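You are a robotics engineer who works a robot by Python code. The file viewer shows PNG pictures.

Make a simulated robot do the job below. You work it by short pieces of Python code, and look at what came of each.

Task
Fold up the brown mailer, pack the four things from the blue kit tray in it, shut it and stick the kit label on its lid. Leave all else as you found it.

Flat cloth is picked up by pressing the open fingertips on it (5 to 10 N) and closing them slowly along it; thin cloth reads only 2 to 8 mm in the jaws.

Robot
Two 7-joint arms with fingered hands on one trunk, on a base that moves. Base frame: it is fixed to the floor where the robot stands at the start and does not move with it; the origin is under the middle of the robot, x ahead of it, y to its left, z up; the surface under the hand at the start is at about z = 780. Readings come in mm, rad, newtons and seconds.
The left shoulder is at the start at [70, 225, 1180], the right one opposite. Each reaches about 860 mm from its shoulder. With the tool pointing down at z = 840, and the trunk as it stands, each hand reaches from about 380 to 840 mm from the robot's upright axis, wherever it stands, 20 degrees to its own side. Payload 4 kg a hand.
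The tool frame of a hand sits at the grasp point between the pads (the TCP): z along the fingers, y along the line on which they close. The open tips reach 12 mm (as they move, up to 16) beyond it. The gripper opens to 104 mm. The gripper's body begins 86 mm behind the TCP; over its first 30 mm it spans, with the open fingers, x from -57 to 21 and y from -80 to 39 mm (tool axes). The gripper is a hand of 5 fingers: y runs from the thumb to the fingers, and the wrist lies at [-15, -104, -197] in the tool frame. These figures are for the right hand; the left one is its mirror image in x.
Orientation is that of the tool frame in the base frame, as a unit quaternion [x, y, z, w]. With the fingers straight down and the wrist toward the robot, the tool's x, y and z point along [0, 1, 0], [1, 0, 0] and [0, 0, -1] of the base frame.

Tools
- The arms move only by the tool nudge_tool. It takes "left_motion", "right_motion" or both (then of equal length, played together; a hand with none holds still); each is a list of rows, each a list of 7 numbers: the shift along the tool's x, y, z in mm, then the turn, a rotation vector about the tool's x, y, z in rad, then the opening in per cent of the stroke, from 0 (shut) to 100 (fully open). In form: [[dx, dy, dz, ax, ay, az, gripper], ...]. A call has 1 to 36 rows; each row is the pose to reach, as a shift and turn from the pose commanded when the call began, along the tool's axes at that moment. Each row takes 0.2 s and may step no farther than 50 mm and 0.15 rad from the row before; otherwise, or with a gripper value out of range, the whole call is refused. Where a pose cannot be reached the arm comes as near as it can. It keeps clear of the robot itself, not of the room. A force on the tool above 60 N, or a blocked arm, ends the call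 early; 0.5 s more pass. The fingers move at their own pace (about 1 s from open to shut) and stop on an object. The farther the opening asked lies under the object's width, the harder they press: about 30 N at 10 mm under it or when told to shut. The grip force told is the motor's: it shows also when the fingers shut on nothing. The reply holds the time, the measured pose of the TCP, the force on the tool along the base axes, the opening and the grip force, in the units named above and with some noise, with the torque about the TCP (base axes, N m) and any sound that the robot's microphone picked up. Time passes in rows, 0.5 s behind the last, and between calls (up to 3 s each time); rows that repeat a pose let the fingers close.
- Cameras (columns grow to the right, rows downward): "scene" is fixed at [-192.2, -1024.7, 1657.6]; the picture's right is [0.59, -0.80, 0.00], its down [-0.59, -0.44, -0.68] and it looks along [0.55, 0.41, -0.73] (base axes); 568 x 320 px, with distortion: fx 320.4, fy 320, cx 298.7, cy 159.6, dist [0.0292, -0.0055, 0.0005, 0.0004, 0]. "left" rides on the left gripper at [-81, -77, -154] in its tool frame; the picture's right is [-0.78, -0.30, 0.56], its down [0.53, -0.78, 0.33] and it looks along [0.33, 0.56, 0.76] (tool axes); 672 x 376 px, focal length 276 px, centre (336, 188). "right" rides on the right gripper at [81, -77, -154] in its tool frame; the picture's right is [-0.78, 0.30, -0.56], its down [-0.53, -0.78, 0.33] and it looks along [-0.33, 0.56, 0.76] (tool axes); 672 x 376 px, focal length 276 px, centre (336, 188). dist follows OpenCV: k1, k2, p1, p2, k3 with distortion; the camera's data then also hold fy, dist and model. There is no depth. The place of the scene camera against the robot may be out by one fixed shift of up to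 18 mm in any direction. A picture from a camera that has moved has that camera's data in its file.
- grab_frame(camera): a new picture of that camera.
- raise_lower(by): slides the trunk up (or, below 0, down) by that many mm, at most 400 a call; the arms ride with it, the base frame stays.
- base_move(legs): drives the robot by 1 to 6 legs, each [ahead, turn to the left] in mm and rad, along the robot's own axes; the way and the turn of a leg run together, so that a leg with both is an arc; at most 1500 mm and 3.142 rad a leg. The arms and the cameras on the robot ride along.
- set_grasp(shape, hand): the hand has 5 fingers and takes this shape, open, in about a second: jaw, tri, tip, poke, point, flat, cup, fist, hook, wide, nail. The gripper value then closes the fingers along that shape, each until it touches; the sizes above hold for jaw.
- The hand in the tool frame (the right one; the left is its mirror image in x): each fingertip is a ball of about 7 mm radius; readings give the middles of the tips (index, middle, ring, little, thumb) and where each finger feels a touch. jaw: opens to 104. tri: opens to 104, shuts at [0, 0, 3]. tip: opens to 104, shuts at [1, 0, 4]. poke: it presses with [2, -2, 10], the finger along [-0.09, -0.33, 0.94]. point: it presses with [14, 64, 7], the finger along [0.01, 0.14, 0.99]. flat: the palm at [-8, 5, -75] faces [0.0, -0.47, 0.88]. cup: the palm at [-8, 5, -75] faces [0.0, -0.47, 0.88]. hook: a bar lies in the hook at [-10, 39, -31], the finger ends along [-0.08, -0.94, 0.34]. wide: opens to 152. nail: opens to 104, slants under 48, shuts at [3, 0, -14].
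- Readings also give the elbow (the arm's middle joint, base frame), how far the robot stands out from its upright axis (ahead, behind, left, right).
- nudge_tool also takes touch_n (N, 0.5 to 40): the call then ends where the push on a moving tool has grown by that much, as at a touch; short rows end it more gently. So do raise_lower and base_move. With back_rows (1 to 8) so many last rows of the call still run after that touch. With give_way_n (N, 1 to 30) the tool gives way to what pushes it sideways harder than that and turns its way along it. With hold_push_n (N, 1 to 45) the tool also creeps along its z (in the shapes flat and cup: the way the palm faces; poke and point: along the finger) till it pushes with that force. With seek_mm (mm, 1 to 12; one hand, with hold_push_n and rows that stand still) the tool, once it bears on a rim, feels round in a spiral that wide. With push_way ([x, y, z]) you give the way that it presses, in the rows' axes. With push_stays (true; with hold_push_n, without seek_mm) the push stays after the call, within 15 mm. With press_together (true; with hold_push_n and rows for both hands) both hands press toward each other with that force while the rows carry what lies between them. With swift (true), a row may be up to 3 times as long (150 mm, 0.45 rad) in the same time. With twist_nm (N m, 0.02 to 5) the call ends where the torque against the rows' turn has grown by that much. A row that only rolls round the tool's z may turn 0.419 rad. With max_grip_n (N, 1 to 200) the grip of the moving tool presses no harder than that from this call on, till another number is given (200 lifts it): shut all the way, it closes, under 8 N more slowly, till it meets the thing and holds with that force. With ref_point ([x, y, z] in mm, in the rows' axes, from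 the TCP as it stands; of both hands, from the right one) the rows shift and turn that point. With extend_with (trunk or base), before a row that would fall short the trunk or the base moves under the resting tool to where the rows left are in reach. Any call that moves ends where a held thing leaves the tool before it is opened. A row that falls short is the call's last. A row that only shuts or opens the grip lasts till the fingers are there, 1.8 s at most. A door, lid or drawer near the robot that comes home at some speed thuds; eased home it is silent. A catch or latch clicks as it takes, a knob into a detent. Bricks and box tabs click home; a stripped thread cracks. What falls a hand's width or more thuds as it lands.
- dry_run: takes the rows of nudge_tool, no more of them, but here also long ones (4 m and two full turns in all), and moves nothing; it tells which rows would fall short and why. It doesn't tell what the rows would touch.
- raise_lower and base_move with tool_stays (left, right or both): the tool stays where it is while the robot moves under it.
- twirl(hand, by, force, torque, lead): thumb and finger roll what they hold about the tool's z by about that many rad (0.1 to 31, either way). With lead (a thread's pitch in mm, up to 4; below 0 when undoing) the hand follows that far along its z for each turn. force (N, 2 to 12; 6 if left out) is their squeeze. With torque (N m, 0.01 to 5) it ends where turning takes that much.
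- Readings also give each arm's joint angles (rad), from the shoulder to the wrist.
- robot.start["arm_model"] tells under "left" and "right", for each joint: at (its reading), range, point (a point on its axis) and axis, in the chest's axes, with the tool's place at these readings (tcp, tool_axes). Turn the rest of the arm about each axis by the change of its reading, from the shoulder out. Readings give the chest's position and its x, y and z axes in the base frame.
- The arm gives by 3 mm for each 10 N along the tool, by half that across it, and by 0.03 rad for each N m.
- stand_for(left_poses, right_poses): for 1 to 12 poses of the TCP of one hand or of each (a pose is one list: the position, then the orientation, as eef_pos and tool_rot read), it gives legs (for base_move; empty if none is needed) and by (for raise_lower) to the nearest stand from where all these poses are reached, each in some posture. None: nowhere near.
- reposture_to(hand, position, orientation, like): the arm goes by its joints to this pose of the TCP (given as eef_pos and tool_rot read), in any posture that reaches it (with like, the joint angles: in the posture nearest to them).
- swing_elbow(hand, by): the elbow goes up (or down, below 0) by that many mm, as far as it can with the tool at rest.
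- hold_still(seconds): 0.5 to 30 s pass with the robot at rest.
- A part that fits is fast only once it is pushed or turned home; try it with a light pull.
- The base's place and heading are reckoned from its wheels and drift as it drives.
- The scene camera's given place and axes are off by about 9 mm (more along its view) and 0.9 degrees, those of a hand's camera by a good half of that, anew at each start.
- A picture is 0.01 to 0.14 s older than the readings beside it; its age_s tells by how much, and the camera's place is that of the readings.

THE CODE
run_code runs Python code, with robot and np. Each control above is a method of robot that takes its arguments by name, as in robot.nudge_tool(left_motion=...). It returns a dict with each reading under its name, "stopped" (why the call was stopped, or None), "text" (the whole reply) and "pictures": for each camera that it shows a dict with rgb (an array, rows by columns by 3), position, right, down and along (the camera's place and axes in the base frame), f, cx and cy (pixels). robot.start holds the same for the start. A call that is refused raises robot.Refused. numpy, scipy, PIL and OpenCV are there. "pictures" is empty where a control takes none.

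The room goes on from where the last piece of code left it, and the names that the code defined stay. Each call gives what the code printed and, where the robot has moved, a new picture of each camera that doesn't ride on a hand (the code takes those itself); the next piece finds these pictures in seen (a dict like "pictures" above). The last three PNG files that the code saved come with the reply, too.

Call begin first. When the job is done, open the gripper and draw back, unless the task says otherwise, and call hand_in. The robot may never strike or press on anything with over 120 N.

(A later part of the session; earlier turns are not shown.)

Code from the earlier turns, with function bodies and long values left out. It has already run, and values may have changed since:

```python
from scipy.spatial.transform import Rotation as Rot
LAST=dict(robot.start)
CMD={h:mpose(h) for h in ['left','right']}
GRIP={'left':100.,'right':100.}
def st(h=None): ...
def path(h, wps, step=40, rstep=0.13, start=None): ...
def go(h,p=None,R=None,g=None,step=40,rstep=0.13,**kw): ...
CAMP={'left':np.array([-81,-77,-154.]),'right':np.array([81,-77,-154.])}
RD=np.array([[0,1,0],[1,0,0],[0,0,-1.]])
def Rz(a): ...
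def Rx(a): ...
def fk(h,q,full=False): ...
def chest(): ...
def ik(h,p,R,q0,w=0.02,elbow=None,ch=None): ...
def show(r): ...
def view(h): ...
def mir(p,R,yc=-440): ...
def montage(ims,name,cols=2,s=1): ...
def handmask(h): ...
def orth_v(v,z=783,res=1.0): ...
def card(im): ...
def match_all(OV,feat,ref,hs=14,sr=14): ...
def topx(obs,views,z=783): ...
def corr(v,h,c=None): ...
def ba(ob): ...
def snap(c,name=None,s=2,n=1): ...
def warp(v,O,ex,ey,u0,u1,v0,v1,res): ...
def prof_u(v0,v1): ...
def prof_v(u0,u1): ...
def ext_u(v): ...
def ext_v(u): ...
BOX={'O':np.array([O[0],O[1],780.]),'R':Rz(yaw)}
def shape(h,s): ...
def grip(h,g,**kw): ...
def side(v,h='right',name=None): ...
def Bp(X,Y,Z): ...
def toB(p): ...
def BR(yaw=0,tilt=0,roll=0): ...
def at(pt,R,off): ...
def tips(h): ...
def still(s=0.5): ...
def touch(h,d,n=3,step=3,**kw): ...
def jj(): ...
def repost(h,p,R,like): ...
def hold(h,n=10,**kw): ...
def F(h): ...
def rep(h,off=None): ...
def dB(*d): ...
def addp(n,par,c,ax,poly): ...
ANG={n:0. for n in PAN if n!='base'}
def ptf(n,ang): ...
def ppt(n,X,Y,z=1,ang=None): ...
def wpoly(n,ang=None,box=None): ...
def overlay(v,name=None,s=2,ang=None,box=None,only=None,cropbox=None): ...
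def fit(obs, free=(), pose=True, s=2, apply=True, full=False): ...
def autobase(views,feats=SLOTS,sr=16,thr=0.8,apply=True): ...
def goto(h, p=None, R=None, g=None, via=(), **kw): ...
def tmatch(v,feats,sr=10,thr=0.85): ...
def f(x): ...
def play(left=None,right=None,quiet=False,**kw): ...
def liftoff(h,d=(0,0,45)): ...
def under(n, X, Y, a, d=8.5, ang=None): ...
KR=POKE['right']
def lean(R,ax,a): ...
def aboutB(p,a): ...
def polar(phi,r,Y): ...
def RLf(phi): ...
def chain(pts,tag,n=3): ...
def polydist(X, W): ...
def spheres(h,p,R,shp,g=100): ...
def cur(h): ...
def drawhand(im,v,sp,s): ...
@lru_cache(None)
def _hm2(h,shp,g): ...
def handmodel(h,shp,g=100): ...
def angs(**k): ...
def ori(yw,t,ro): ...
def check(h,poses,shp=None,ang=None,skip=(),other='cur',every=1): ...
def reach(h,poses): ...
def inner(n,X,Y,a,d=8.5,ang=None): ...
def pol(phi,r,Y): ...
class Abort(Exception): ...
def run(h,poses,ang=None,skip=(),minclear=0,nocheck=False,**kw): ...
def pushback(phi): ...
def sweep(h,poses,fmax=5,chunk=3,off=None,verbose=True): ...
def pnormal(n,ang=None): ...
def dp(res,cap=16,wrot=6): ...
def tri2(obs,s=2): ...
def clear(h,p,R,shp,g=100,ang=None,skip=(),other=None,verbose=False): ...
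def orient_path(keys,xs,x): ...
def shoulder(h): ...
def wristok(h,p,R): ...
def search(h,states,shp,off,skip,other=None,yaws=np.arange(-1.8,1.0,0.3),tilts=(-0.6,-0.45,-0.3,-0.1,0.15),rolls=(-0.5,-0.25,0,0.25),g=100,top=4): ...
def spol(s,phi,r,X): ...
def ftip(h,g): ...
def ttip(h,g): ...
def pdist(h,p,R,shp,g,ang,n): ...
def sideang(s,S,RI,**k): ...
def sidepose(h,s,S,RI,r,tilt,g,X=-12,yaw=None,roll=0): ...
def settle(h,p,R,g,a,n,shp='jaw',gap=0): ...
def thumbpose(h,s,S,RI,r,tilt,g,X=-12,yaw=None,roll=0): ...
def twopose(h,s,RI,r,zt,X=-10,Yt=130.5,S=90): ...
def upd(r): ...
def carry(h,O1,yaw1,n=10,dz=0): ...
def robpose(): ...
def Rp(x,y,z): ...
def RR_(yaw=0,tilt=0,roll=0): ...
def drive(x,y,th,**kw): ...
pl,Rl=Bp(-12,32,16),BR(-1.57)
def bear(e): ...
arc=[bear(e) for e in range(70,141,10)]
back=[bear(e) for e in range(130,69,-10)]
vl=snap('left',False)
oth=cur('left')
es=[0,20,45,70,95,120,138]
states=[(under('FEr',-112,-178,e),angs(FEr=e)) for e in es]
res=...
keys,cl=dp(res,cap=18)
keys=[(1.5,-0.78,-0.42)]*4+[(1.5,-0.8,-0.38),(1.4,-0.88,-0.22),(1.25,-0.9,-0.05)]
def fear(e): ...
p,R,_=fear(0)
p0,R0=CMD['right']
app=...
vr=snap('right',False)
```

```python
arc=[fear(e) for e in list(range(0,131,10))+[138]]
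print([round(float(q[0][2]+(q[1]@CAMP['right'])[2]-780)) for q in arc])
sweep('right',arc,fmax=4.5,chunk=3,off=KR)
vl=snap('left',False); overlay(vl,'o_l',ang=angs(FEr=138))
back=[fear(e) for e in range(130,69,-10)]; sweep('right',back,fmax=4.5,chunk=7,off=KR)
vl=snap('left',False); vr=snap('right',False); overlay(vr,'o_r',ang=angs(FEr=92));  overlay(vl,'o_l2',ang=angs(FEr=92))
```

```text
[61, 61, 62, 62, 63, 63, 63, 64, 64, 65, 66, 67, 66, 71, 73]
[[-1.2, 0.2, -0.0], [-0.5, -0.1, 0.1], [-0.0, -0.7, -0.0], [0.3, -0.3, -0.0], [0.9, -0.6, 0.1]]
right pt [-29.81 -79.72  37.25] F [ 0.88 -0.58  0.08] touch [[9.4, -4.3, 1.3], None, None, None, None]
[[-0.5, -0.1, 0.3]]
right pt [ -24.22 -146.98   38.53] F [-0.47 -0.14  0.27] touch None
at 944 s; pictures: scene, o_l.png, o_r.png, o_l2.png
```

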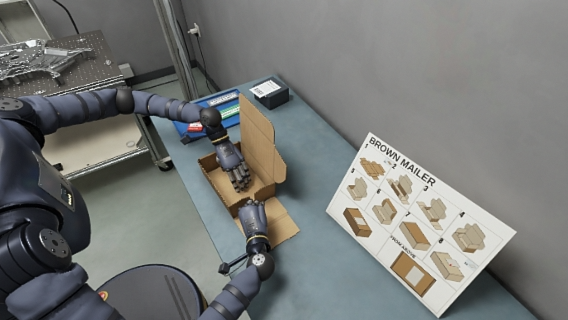

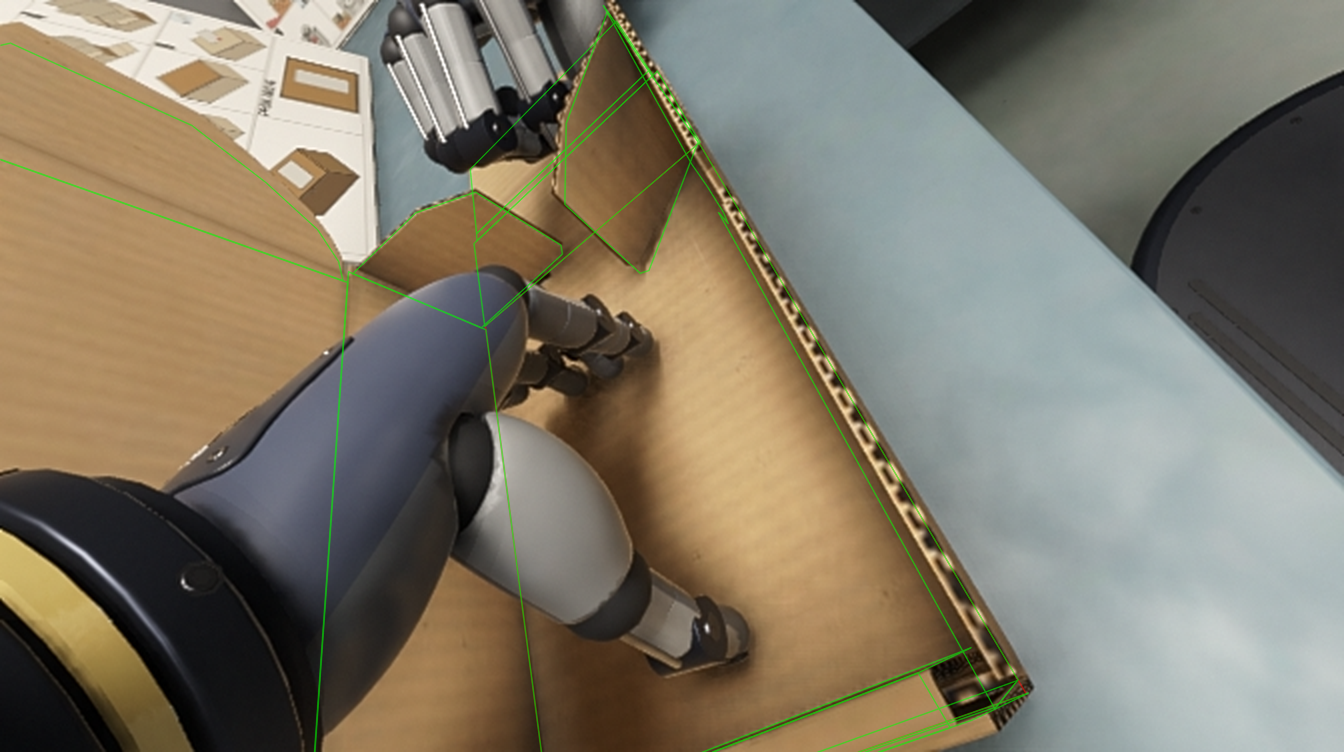

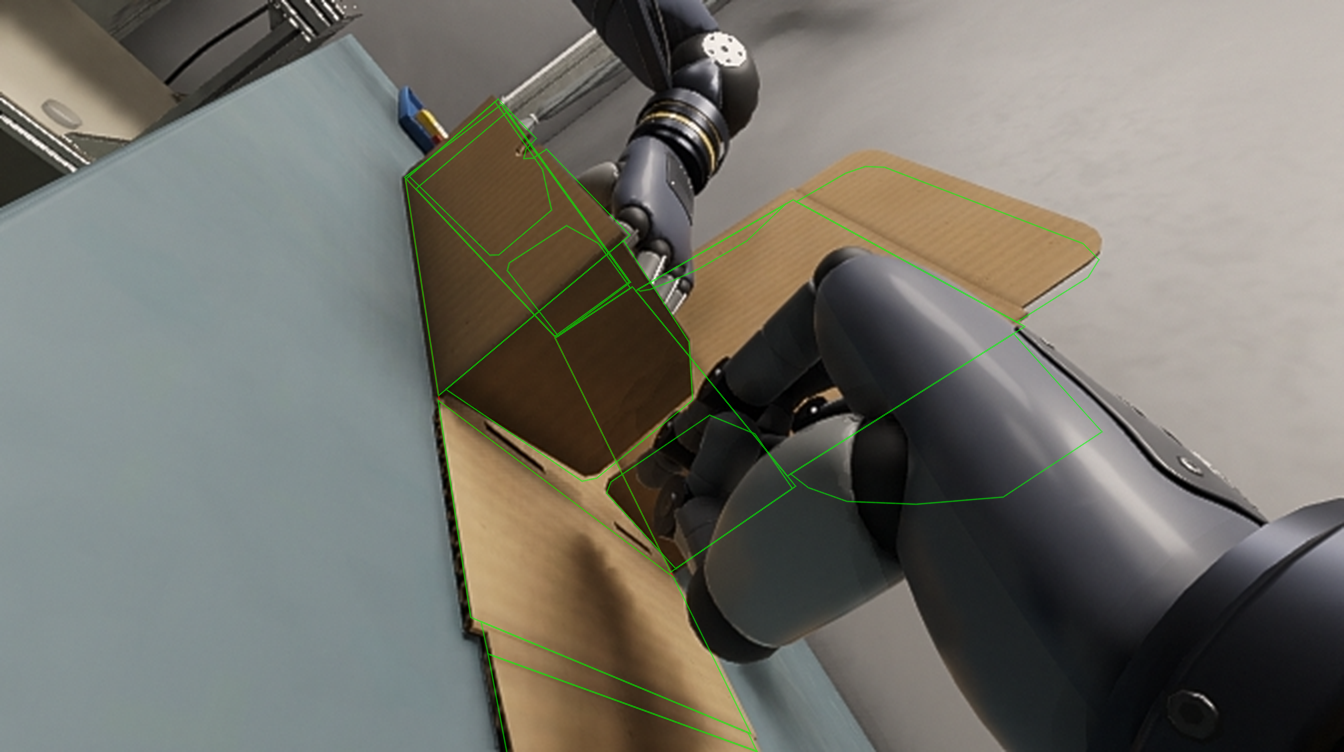

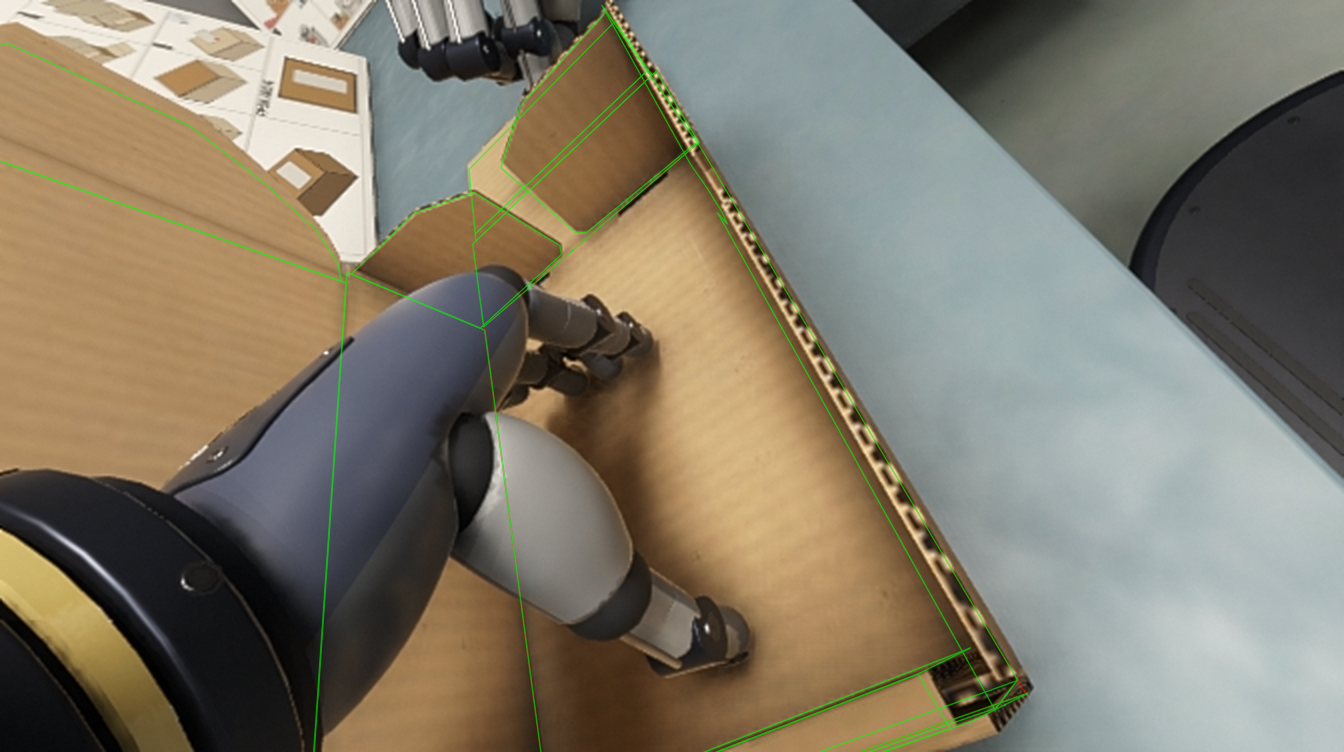

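```python
ANG.update(FEr=92,BEr=93,B=87.3)
p0,R0=CMD['right']
run('right',path('right',[(p0+dB(0,-70,30),R0,100),(Bp(-15,-300,110),BR(1.57,-0.6),100)],step=35),minclear=8)
shape('right','jaw'); still(); grip('right',70); print(LAST['right_fingertips'])
RS=BR(1.57,-0.7); offr=ttip('right',70)
ps=path('right',[(at(Bp(-15,-310,22),RS,offr),RS,70)],step=25); print(check('right',ps),wristok('right',*ps[-1][:2])); run('right',ps,minclear=5); rep('right',offr); jj()
liftoff('left',dB(0,0,40))
L=path('left',[(Bp(-12,40,120),Rl,60),(Bp(-12,117,120),Rl,45),(Bp(-12,117,30),Rl,45)],step=35); print(check('left',L)); run('left',L,minclear=4)
vl=snap('left',False); vr=snap('right',False); overlay(vr,'o_r');  overlay(vl,'o_l')
```

```text
[[5.3, 42.6, 3.9], [-10.7, 42.5, 4.4], [-26.7, 43.6, -0.5], [-42.7, 46.2, -14.9], [0.2, -43.0, 4.7]]
(15, 2, ('table', 15, 'ttip')) 41.81477921487294
right pt [ -12.87 -309.19   21.87] F [-0.57 -0.2   0.7 ] touch None
left [1.093, 0.51, -1.302, 1.477, 1.6, -1.031, -0.773] elbow [177.5, -17.2, 1003.2]
right [0.703, 0.777, -0.585, 0.974, 2.281, -1.62, -1.689] elbow [-190.5, -750.8, 956.6]
(14, 8, ('Il', 14, 'tip'))
at 957 s; pictures: scene, o_r.png, o_l.png
```

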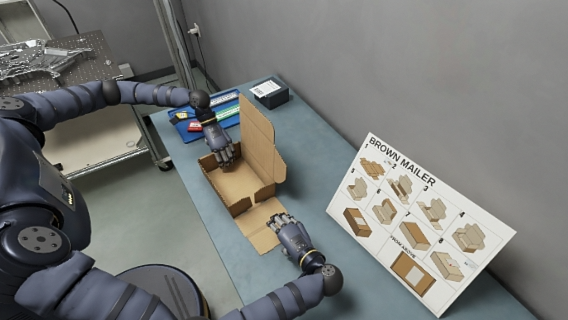

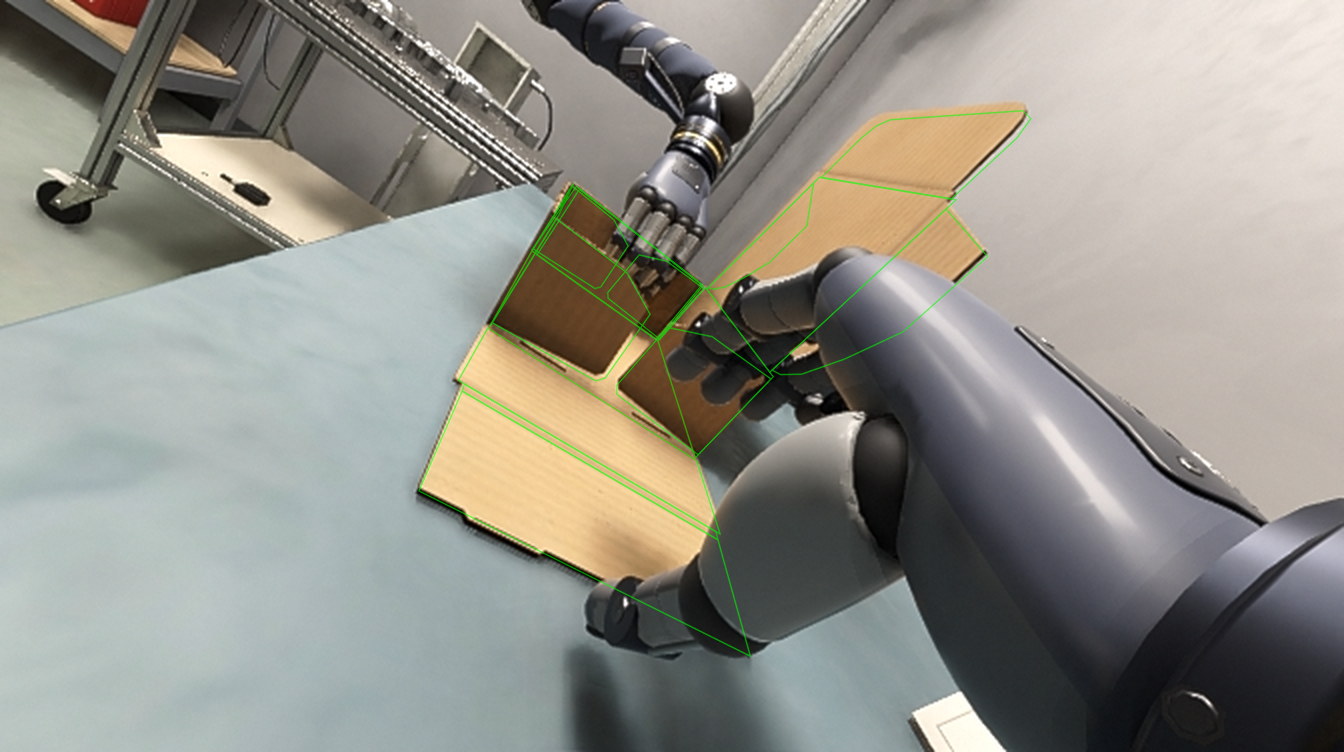

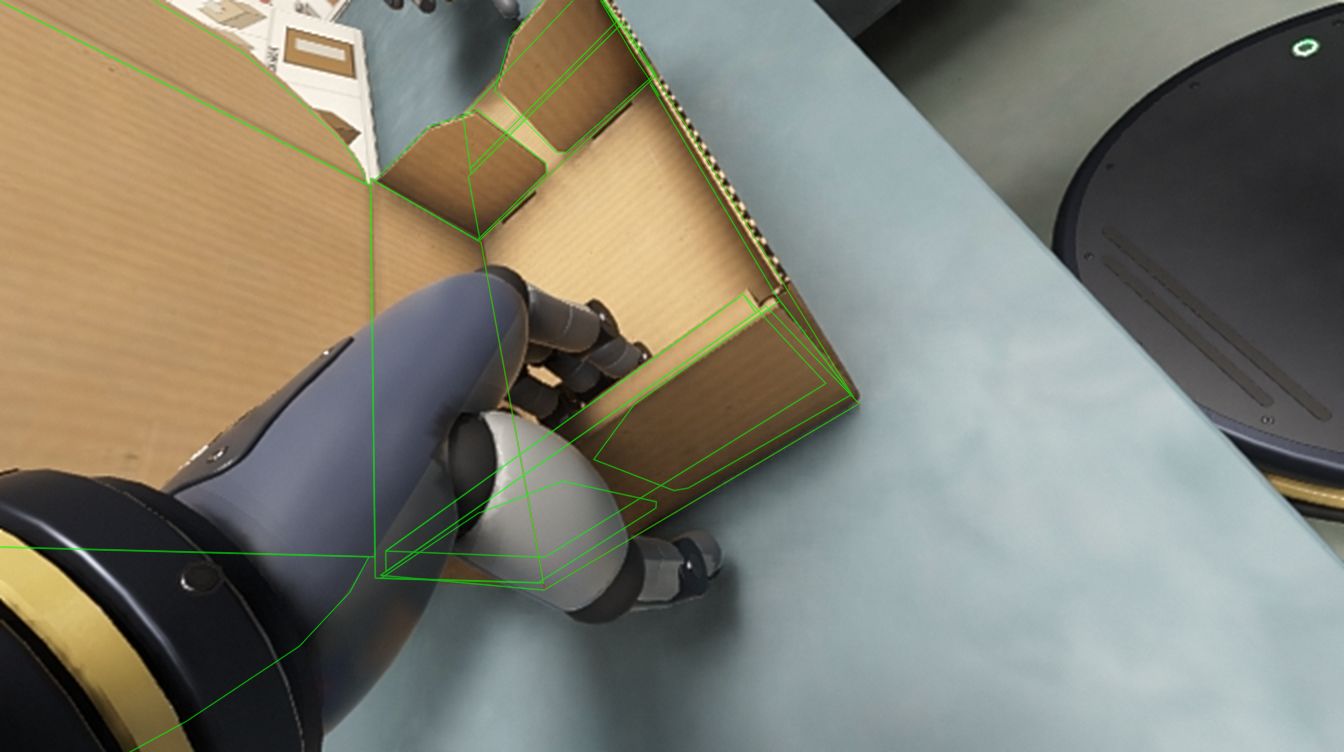

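```python
Rg=BR(-1.57-0.12); go('left',Bp(-12,116.5,30),Rg,30)
p,R=CMD['left']; play(left=[(p,R,0)]*6); st('left'); print(tips('left'))
def rollabout(h,c,axis,deg,n,dz=0):
    p,R=CMD[h]; out=[]
    for t in np.linspace(0,1,n+1)[1:]:
        Q=Rot.from_rotvec(np.array(axis)*np.radians(deg)*t).as_matrix(); out.append((c+Q@(p-c)+[0,0,dz*t],Q@R,GRIP[h]))
    return out
PL0=(p.copy(),R.copy())
r=play(left=rollabout('left',Bp(0,122,0),BOX['R'][:,0],-10,5,dz=-0.5)); still(); st('left')
vl=snap('left',False); vr=snap('right',False); overlay(vr,'o_r');  overlay(vl,'o_l')
```

```text
left p [ 270.5 -320.1  809.2] err [ 1.6   0.22 -0.8 ] rerr 0.005 F [0.1, 0.4, 0.4] op 5.4 gf 30.1
[[-13.24 107.91  26.88]
 [ -1.23 108.93  26.08]
 [ 16.24 110.77  30.28]
 [ 30.15 105.89  41.07]
 [-12.22 126.62  27.42]]
left p [ 270.6 -316.   810.6] err [-0.07 -0.67  0.6 ] rerr 0.006 F [-0.2, 0.0, -0.7] op 4.9 gf 30.2
at 962 s; pictures: scene, o_r.png, o_l.png
```

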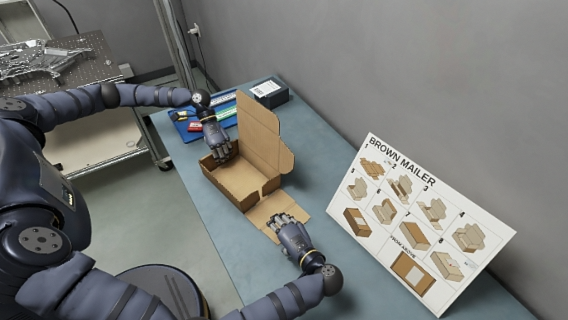

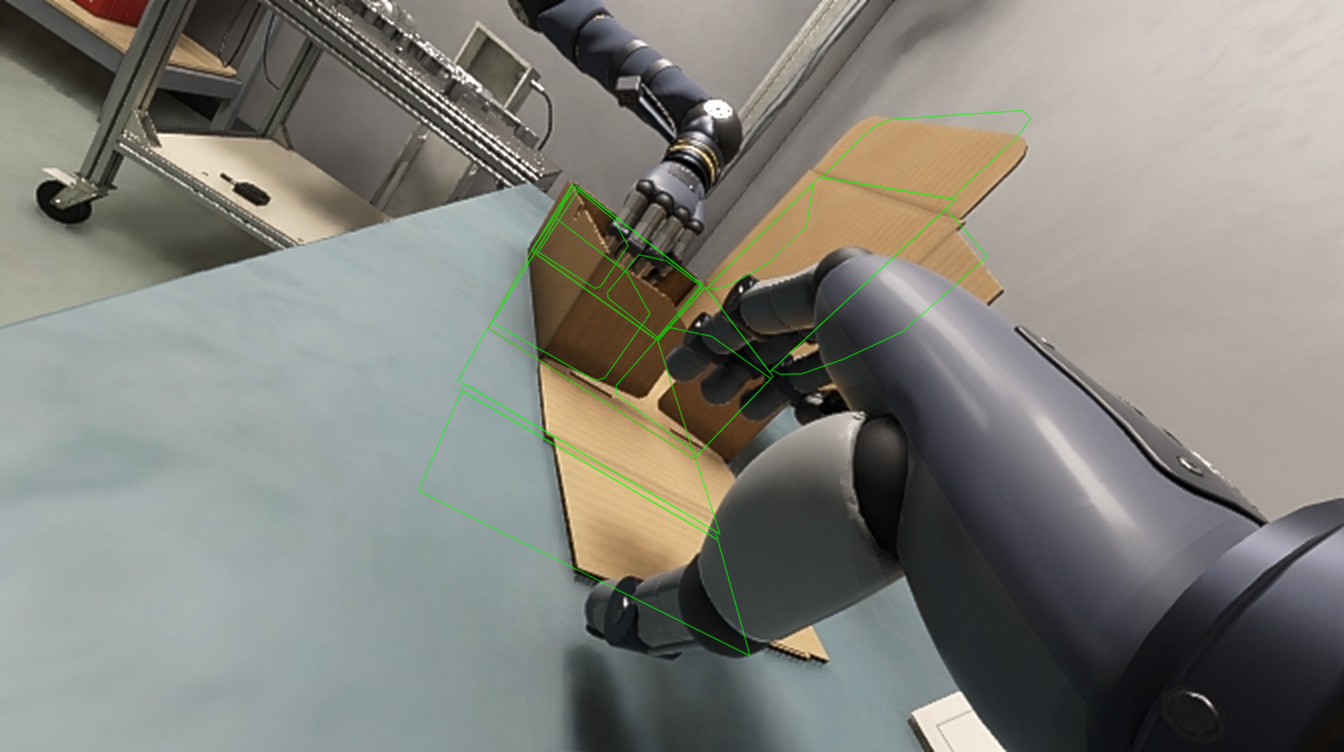

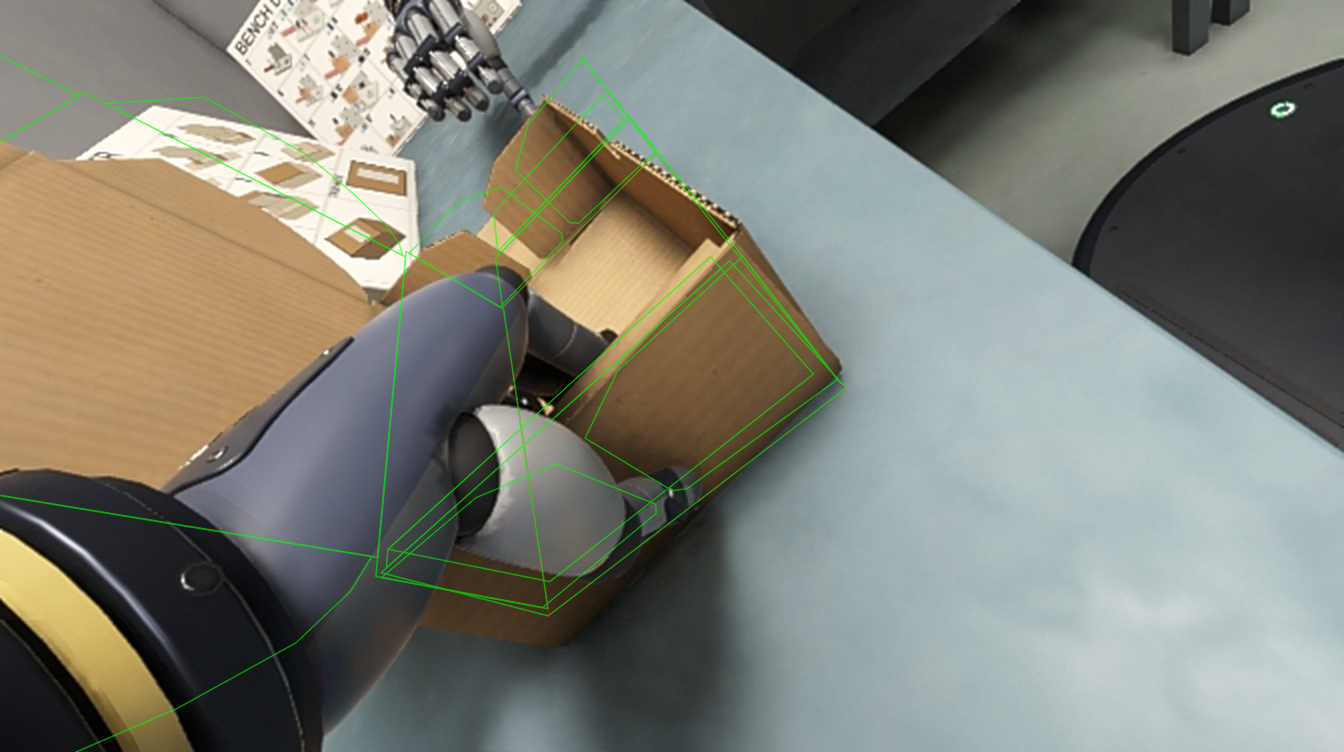

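```python
fit([(vr,'Ir',-72,-275.5,577,569),(vr,'Ir',72,-275.5,829,660),(vr,'base',-77.5,-120.5,540,358),(vr,'base',-77.5,120.5,529,252),(vl,'base',-77.5,120.5,841,372),(vl,'base',77.5,120.5,564,644)])
go('right',CMD['right'][0]+Rz(-0.35)@np.array([0,-20,20.]))
p,R=PL0; go('left',p,R); 
y1=np.radians(-21); O1=np.array([238,-432,780.]); cs=carry('left',O1,y1,8); r=play(left=cs); BOX['O']=O1; BOX['R']=Rz(y1)
p,R=CMD['left']; play(left=[(p,R,45)]*4)
Rf=BR(-0.25)
L=path('left',[(p+[0,0,100],R,50),(Bp(-77,-20,150),Rf,50)],step=35); print(check('left',L)); run('left',L,minclear=3)
vl=snap('left',False); vr=snap('right',False); overlay(vr,'o_r');  overlay(vl,'o_l')
```

```text
d [16.24  1.13 15.85  0.   -0.    0.  ] yaw -10.4 {} res [-1.13  1.11 -1.51  0.55 -0.06  2.9  -0.67 -1.23  0.04 -0.96 -0.47  2.29]
(16, 0, ('Sl', 16, 'ttip'))
at 973 s; pictures: scene, o_r.png, o_l.png
```

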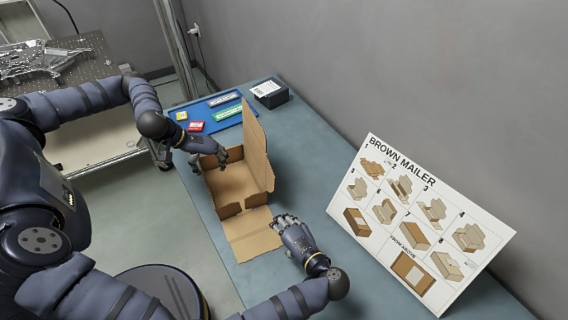

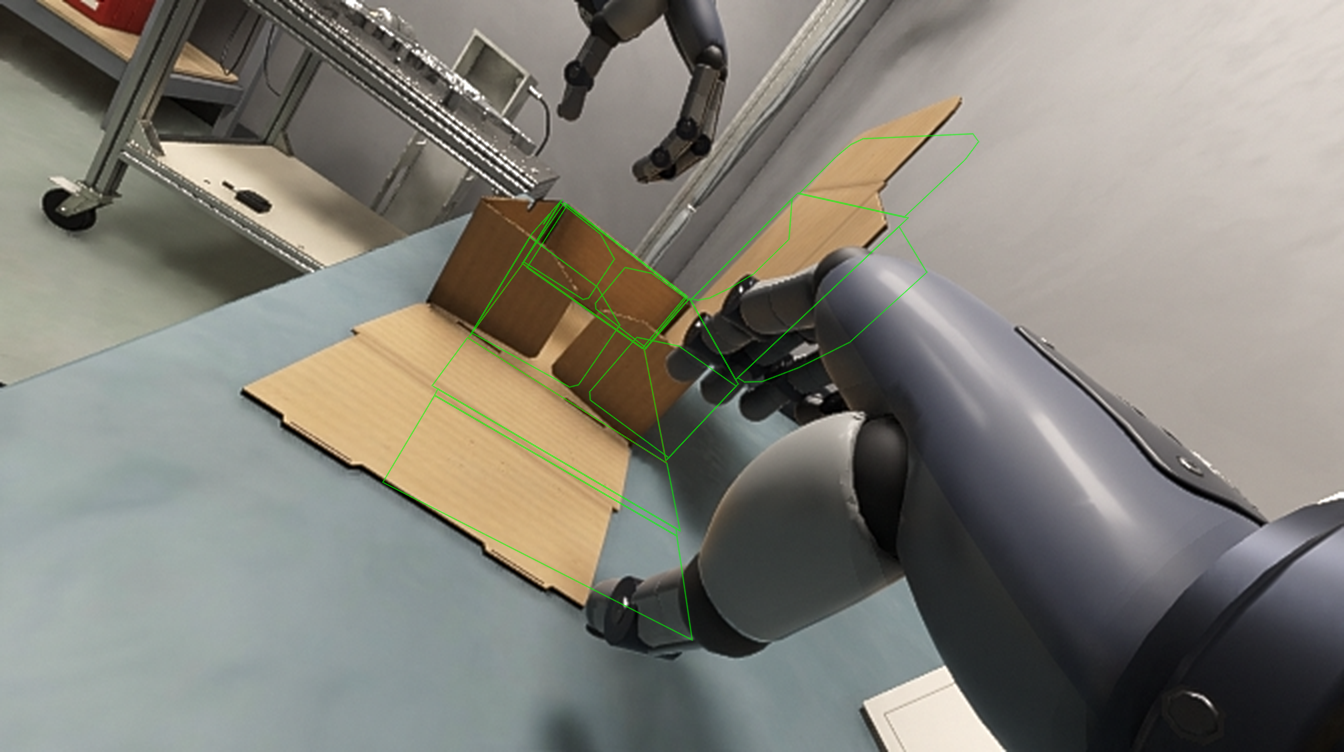

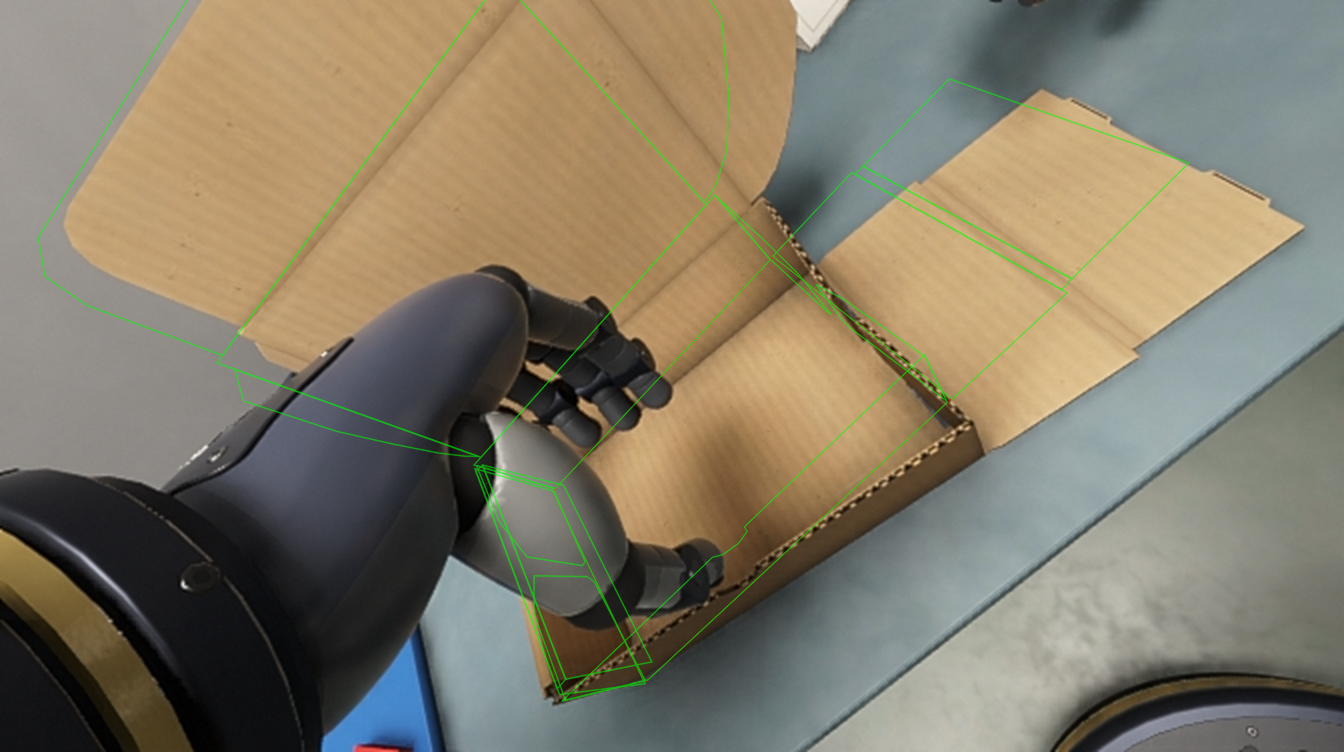

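```python
fit([(vr,'Ir',-72,-275.5,243,390),(vr,'base',-77.5,-120.5,428,302),(vr,'Sr',-78,-195.5,352,330),(vl,'Ir',-72,-275.5,1304,228),(vl,'Ir',72,-275.5,1043,89),(vl,'Sr',-78,-195.5,1139,356),(vl,'base',-77.5,-120.5,986,453),(vl,'Sl',-78,195.5,553,703)])
Rf=BR(-0.05)
L=path('left',[(Bp(-78,-45,130),Rf,45),(Bp(-78,-45,48),Rf,45)],step=30); print(check('left',L)); run('left',L,minclear=3)
p,R=CMD['left']; play(left=[(p,R,0)]*7); st('left'); print(tips('left'))
PL0=(p.copy(),R.copy())
r=play(left=rollabout('left',Bp(78.7,0,0),BOX['R'][:,1],17,6)); still(); st('left')
vl=snap('left',False); vr=snap('right',False); overlay(vr,'o_r');  overlay(vl,'o_l')
```

```text
d [-16.49   2.87 -13.97  -0.    -0.    -0.  ] yaw -29.0 {} res [ 0.13  0.19 -2.34  0.5   1.63 -0.41  0.93 -0.09 -1.58  0.8  -0.61  0.46  2.31 -0.07 -1.41 -1.13]
(19, 3, ('F', 19, 'ttip'))
left p [ 131.3 -431.9  828.4] err [-0.18 -1.24  0.4 ] rerr 0.010 F [0.1, -1.3, 0.1] op 0.0 gf 29.3
[[-74.03 -52.98  44.41]
 [-72.65 -38.04  44.74]
 [-74.12 -20.03  48.85]
 [-74.08  -4.52  60.17]
 [-86.09 -46.67  46.95]]
left p [ 149.5 -441.9  872.4] err [-0.24 -1.11  0.68] rerr 0.007 F [0.2, 0.1, 0.9] op 0.0 gf 29.5
at 981 s; pictures: scene, o_r.png, o_l.png
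```

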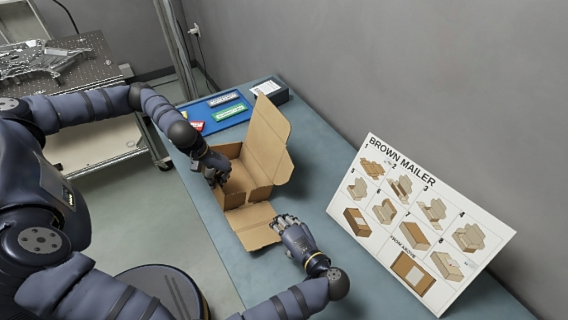

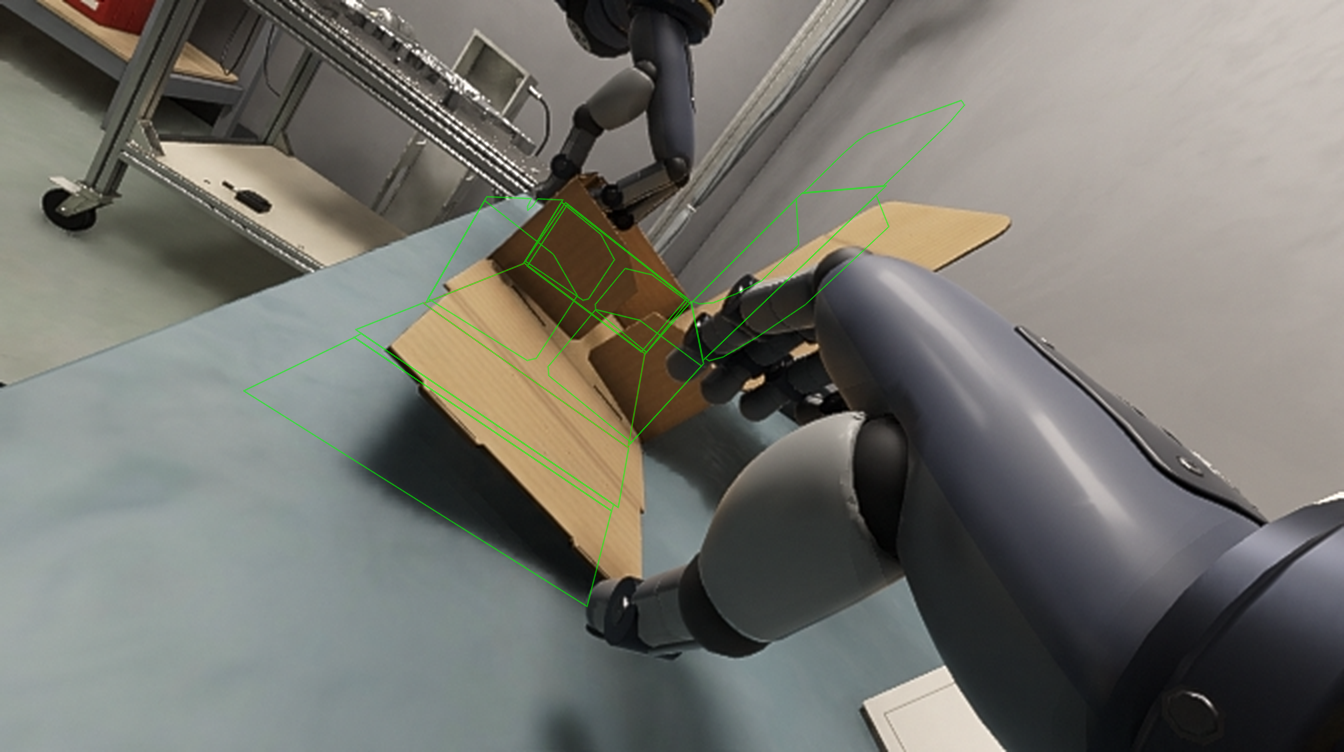

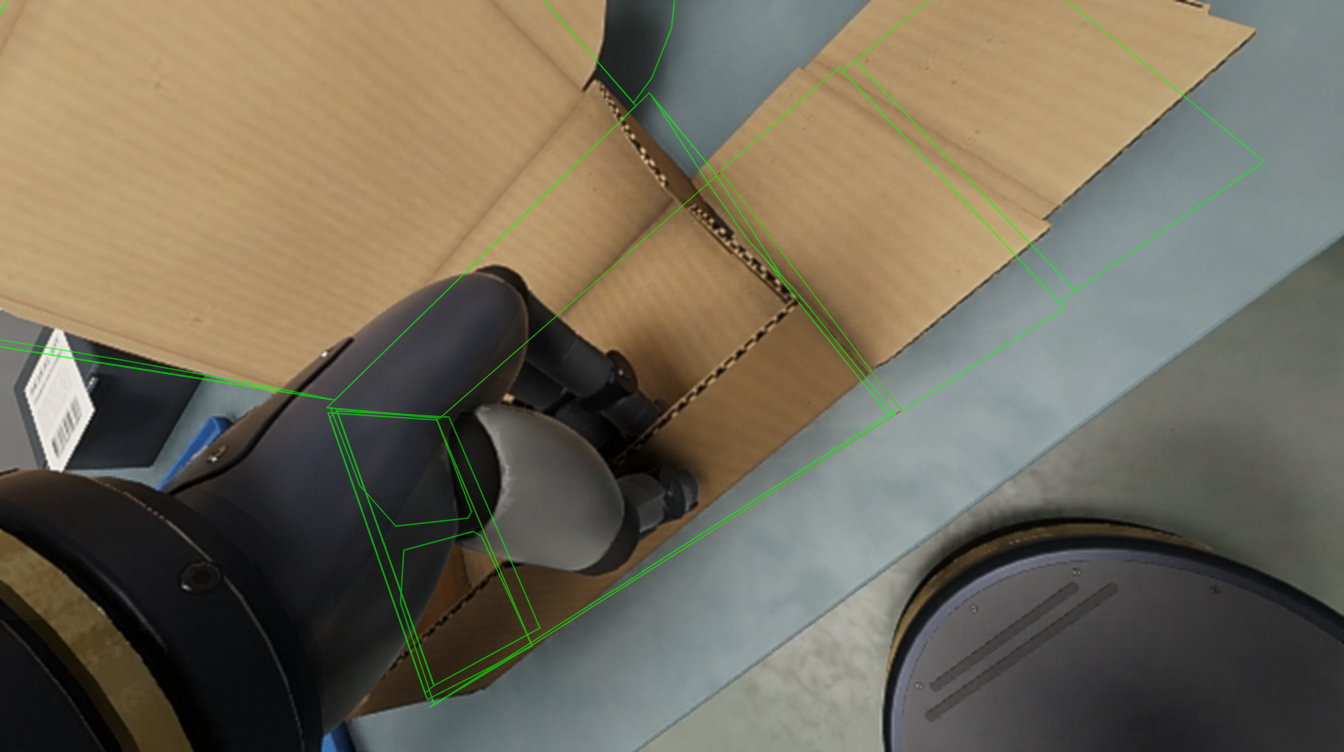

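```python
a_,bx=fit([(vr,'Ir',-72,-275.5,390,347),(vr,'base',-77.5,-120.5,487,259),(vr,'Sr',-78,-195.5,445,285),(vr,'base',77.5,-120.5,644,441),(vl,'Ir',-72,-275.5,1254,30),(vl,'Sr',-78,-195.5,1050,228),(vl,'Sr',78,-195.5,800,67),(vl,'base',-77.5,-120.5,876,369),(vl,'F',-153,-117.5,794,299)],full=True,apply=False)
W=lambda X,Y,z=0: bx['O']+bx['R']@np.array([X,Y,z])
print([toB(W(X,-275)).round() for X in(-72,-45,-20,0,72)])
y2=np.arctan2(bx['R'][1,1],bx['R'][0,1])-np.pi/2; print(np.degrees(y2))
R2=Rz(y2+1.57)@RD@Rx(-0.75)
c1=W(-42,-305); c1[2]=780+16; c2=W(-42,-256); c2[2]=780+16
ps=path('right',[(at(c1,R2,offr),R2,70),(at(c2,R2,offr),R2,70)],step=20)
Bsave=dict(BOX); BOX.update(bx); print(check('right',ps),wristok('right',*ps[-1][:2])); BOX.update(Bsave)
```

```text
d [ 1.4   5.69 10.6  24.6  12.66 25.29] yaw -22.9 {} res [-1.34  0.24 -1.49 -0.27  0.34 -0.57 -1.61  0.65  1.02 -0.15 -1.08 -1.09 -2.43 -0.37 -1.39  0.16  0.21 -0.12]
[array([ -41., -275.,   44.]), array([ -15., -272.,   36.]), array([   9., -270.,   29.]), array([  28., -268.,   24.]), array([  96., -260.,    4.])]
-22.91604256729017
(-7, 6, ('Ir', -7, 'thumb')) 120.350650064207
at 981 s; pictures: none, as the robot has not moved
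```

```python
R2=Rz(y2+1.57)@RD@Rx(-0.88)
c1=W(-55,-305); c1[2]=780+15; c2=W(-55,-259); c2[2]=780+15
ps=path('right',[(at(c1,R2,offr),R2,70),(at(c2,R2,offr),R2,70)],step=20)
BOX.update(bx); print(check('right',ps),clear('right',*ps[-1][:2],'jaw',70,verbose=True)); BOX.update(Bsave)
sweep('right',ps,fmax=3,chunk=4,off=offr)
vr=snap('right',False); overlay(vr,'o_r',box=bx)
p,R=PL0
r=play(left=path('left',[(p+[0,0,1],R,0)],step=8,rstep=0.05)); still(); st()
vr=snap('right',False); overlay(vr,'o_r2')
```

```text
(1, 7, ('Ir', 1, 'thumb')) [('Ir', 1, 'thumb'), ('table', 8, 'ttip'), ('Rr', 30, 'tip'), ('Sr', 30, 'tip'), ('tray', 487, 'tip'), ('disp', 600, 'little')]
[[-0.4, -0.1, 0.2], [0.2, -0.2, 0.0]]
right pt [ -25.07 -258.62   16.61] F [ 0.18 -0.18  0.04] touch None
left p [ 131.  -432.9  829.2] err [-0.48 -2.24  0.2 ] rerr 0.011 F [0.1, 0.1, 0.3] op 0.0 gf 29.8
right p [  84.3 -619.3  832.5] err [ 0.77 -1.75  1.37] rerr 0.004 F [0.2, -0.8, -0.3] op 72.2 gf 0.0
at 986 s; pictures: scene, o_r.png, o_r2.png
```

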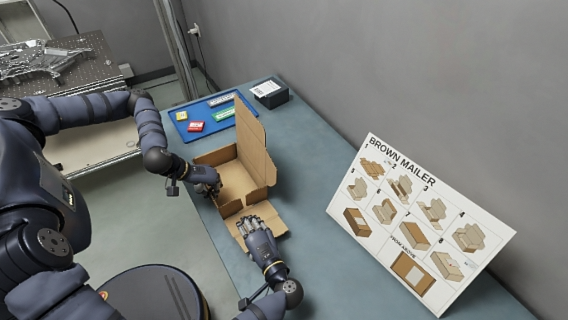

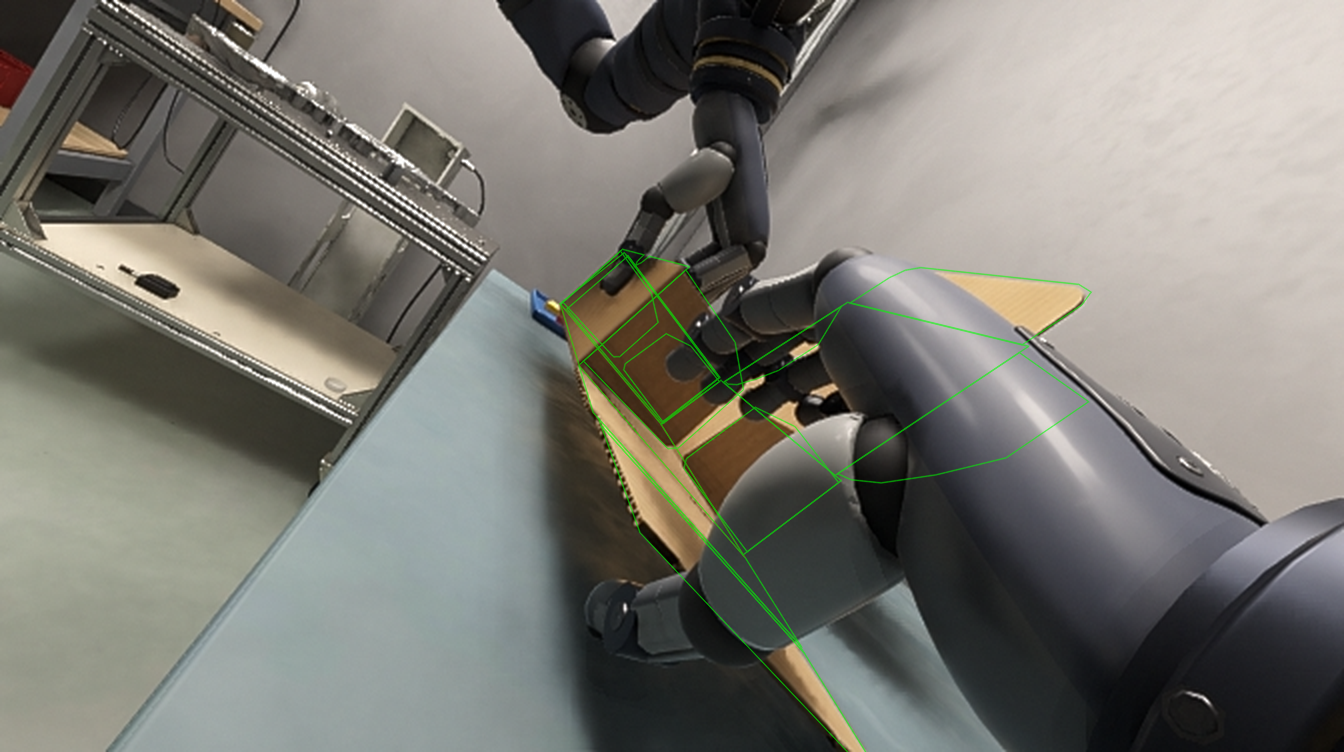

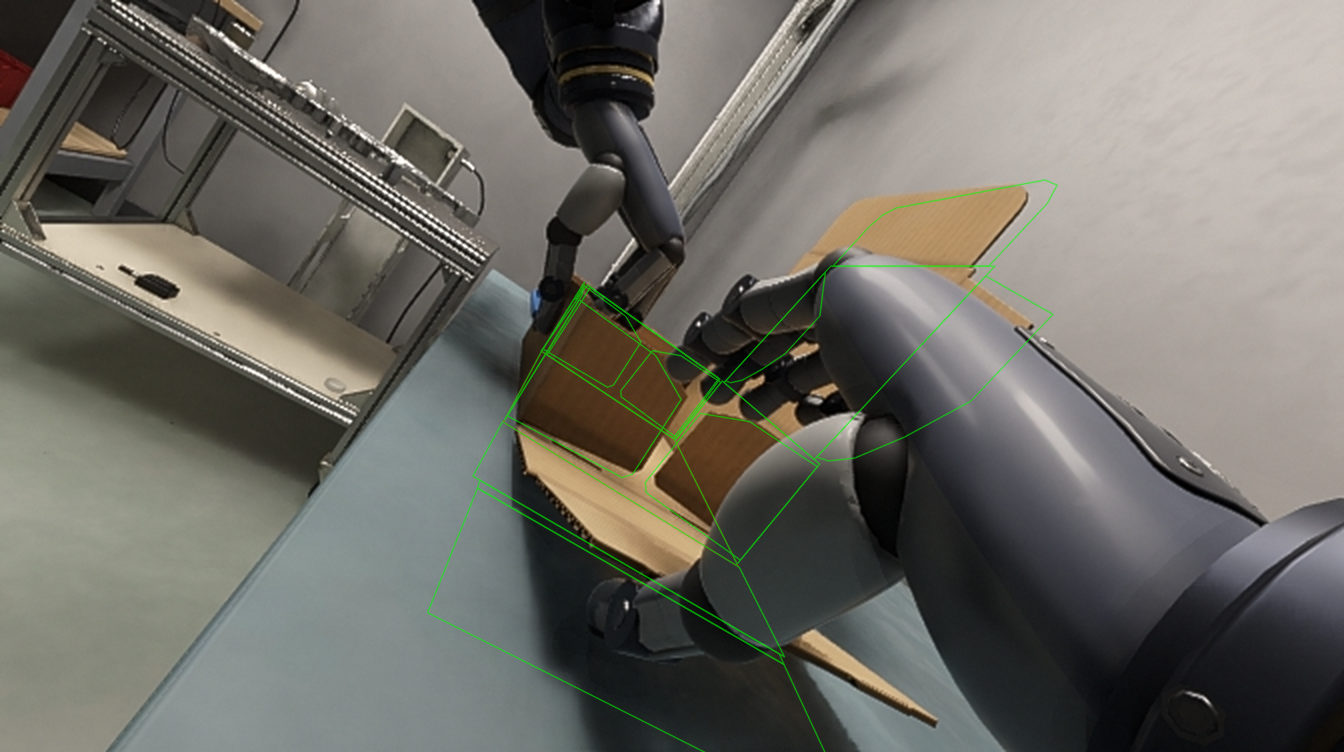

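```python
vl=snap('left',False); ANG['Sr']=12; overlay(vl,'o_l'); overlay(vr,'o_r2')
```

```text
at 986 s; pictures: o_l.png, o_r2.png
```

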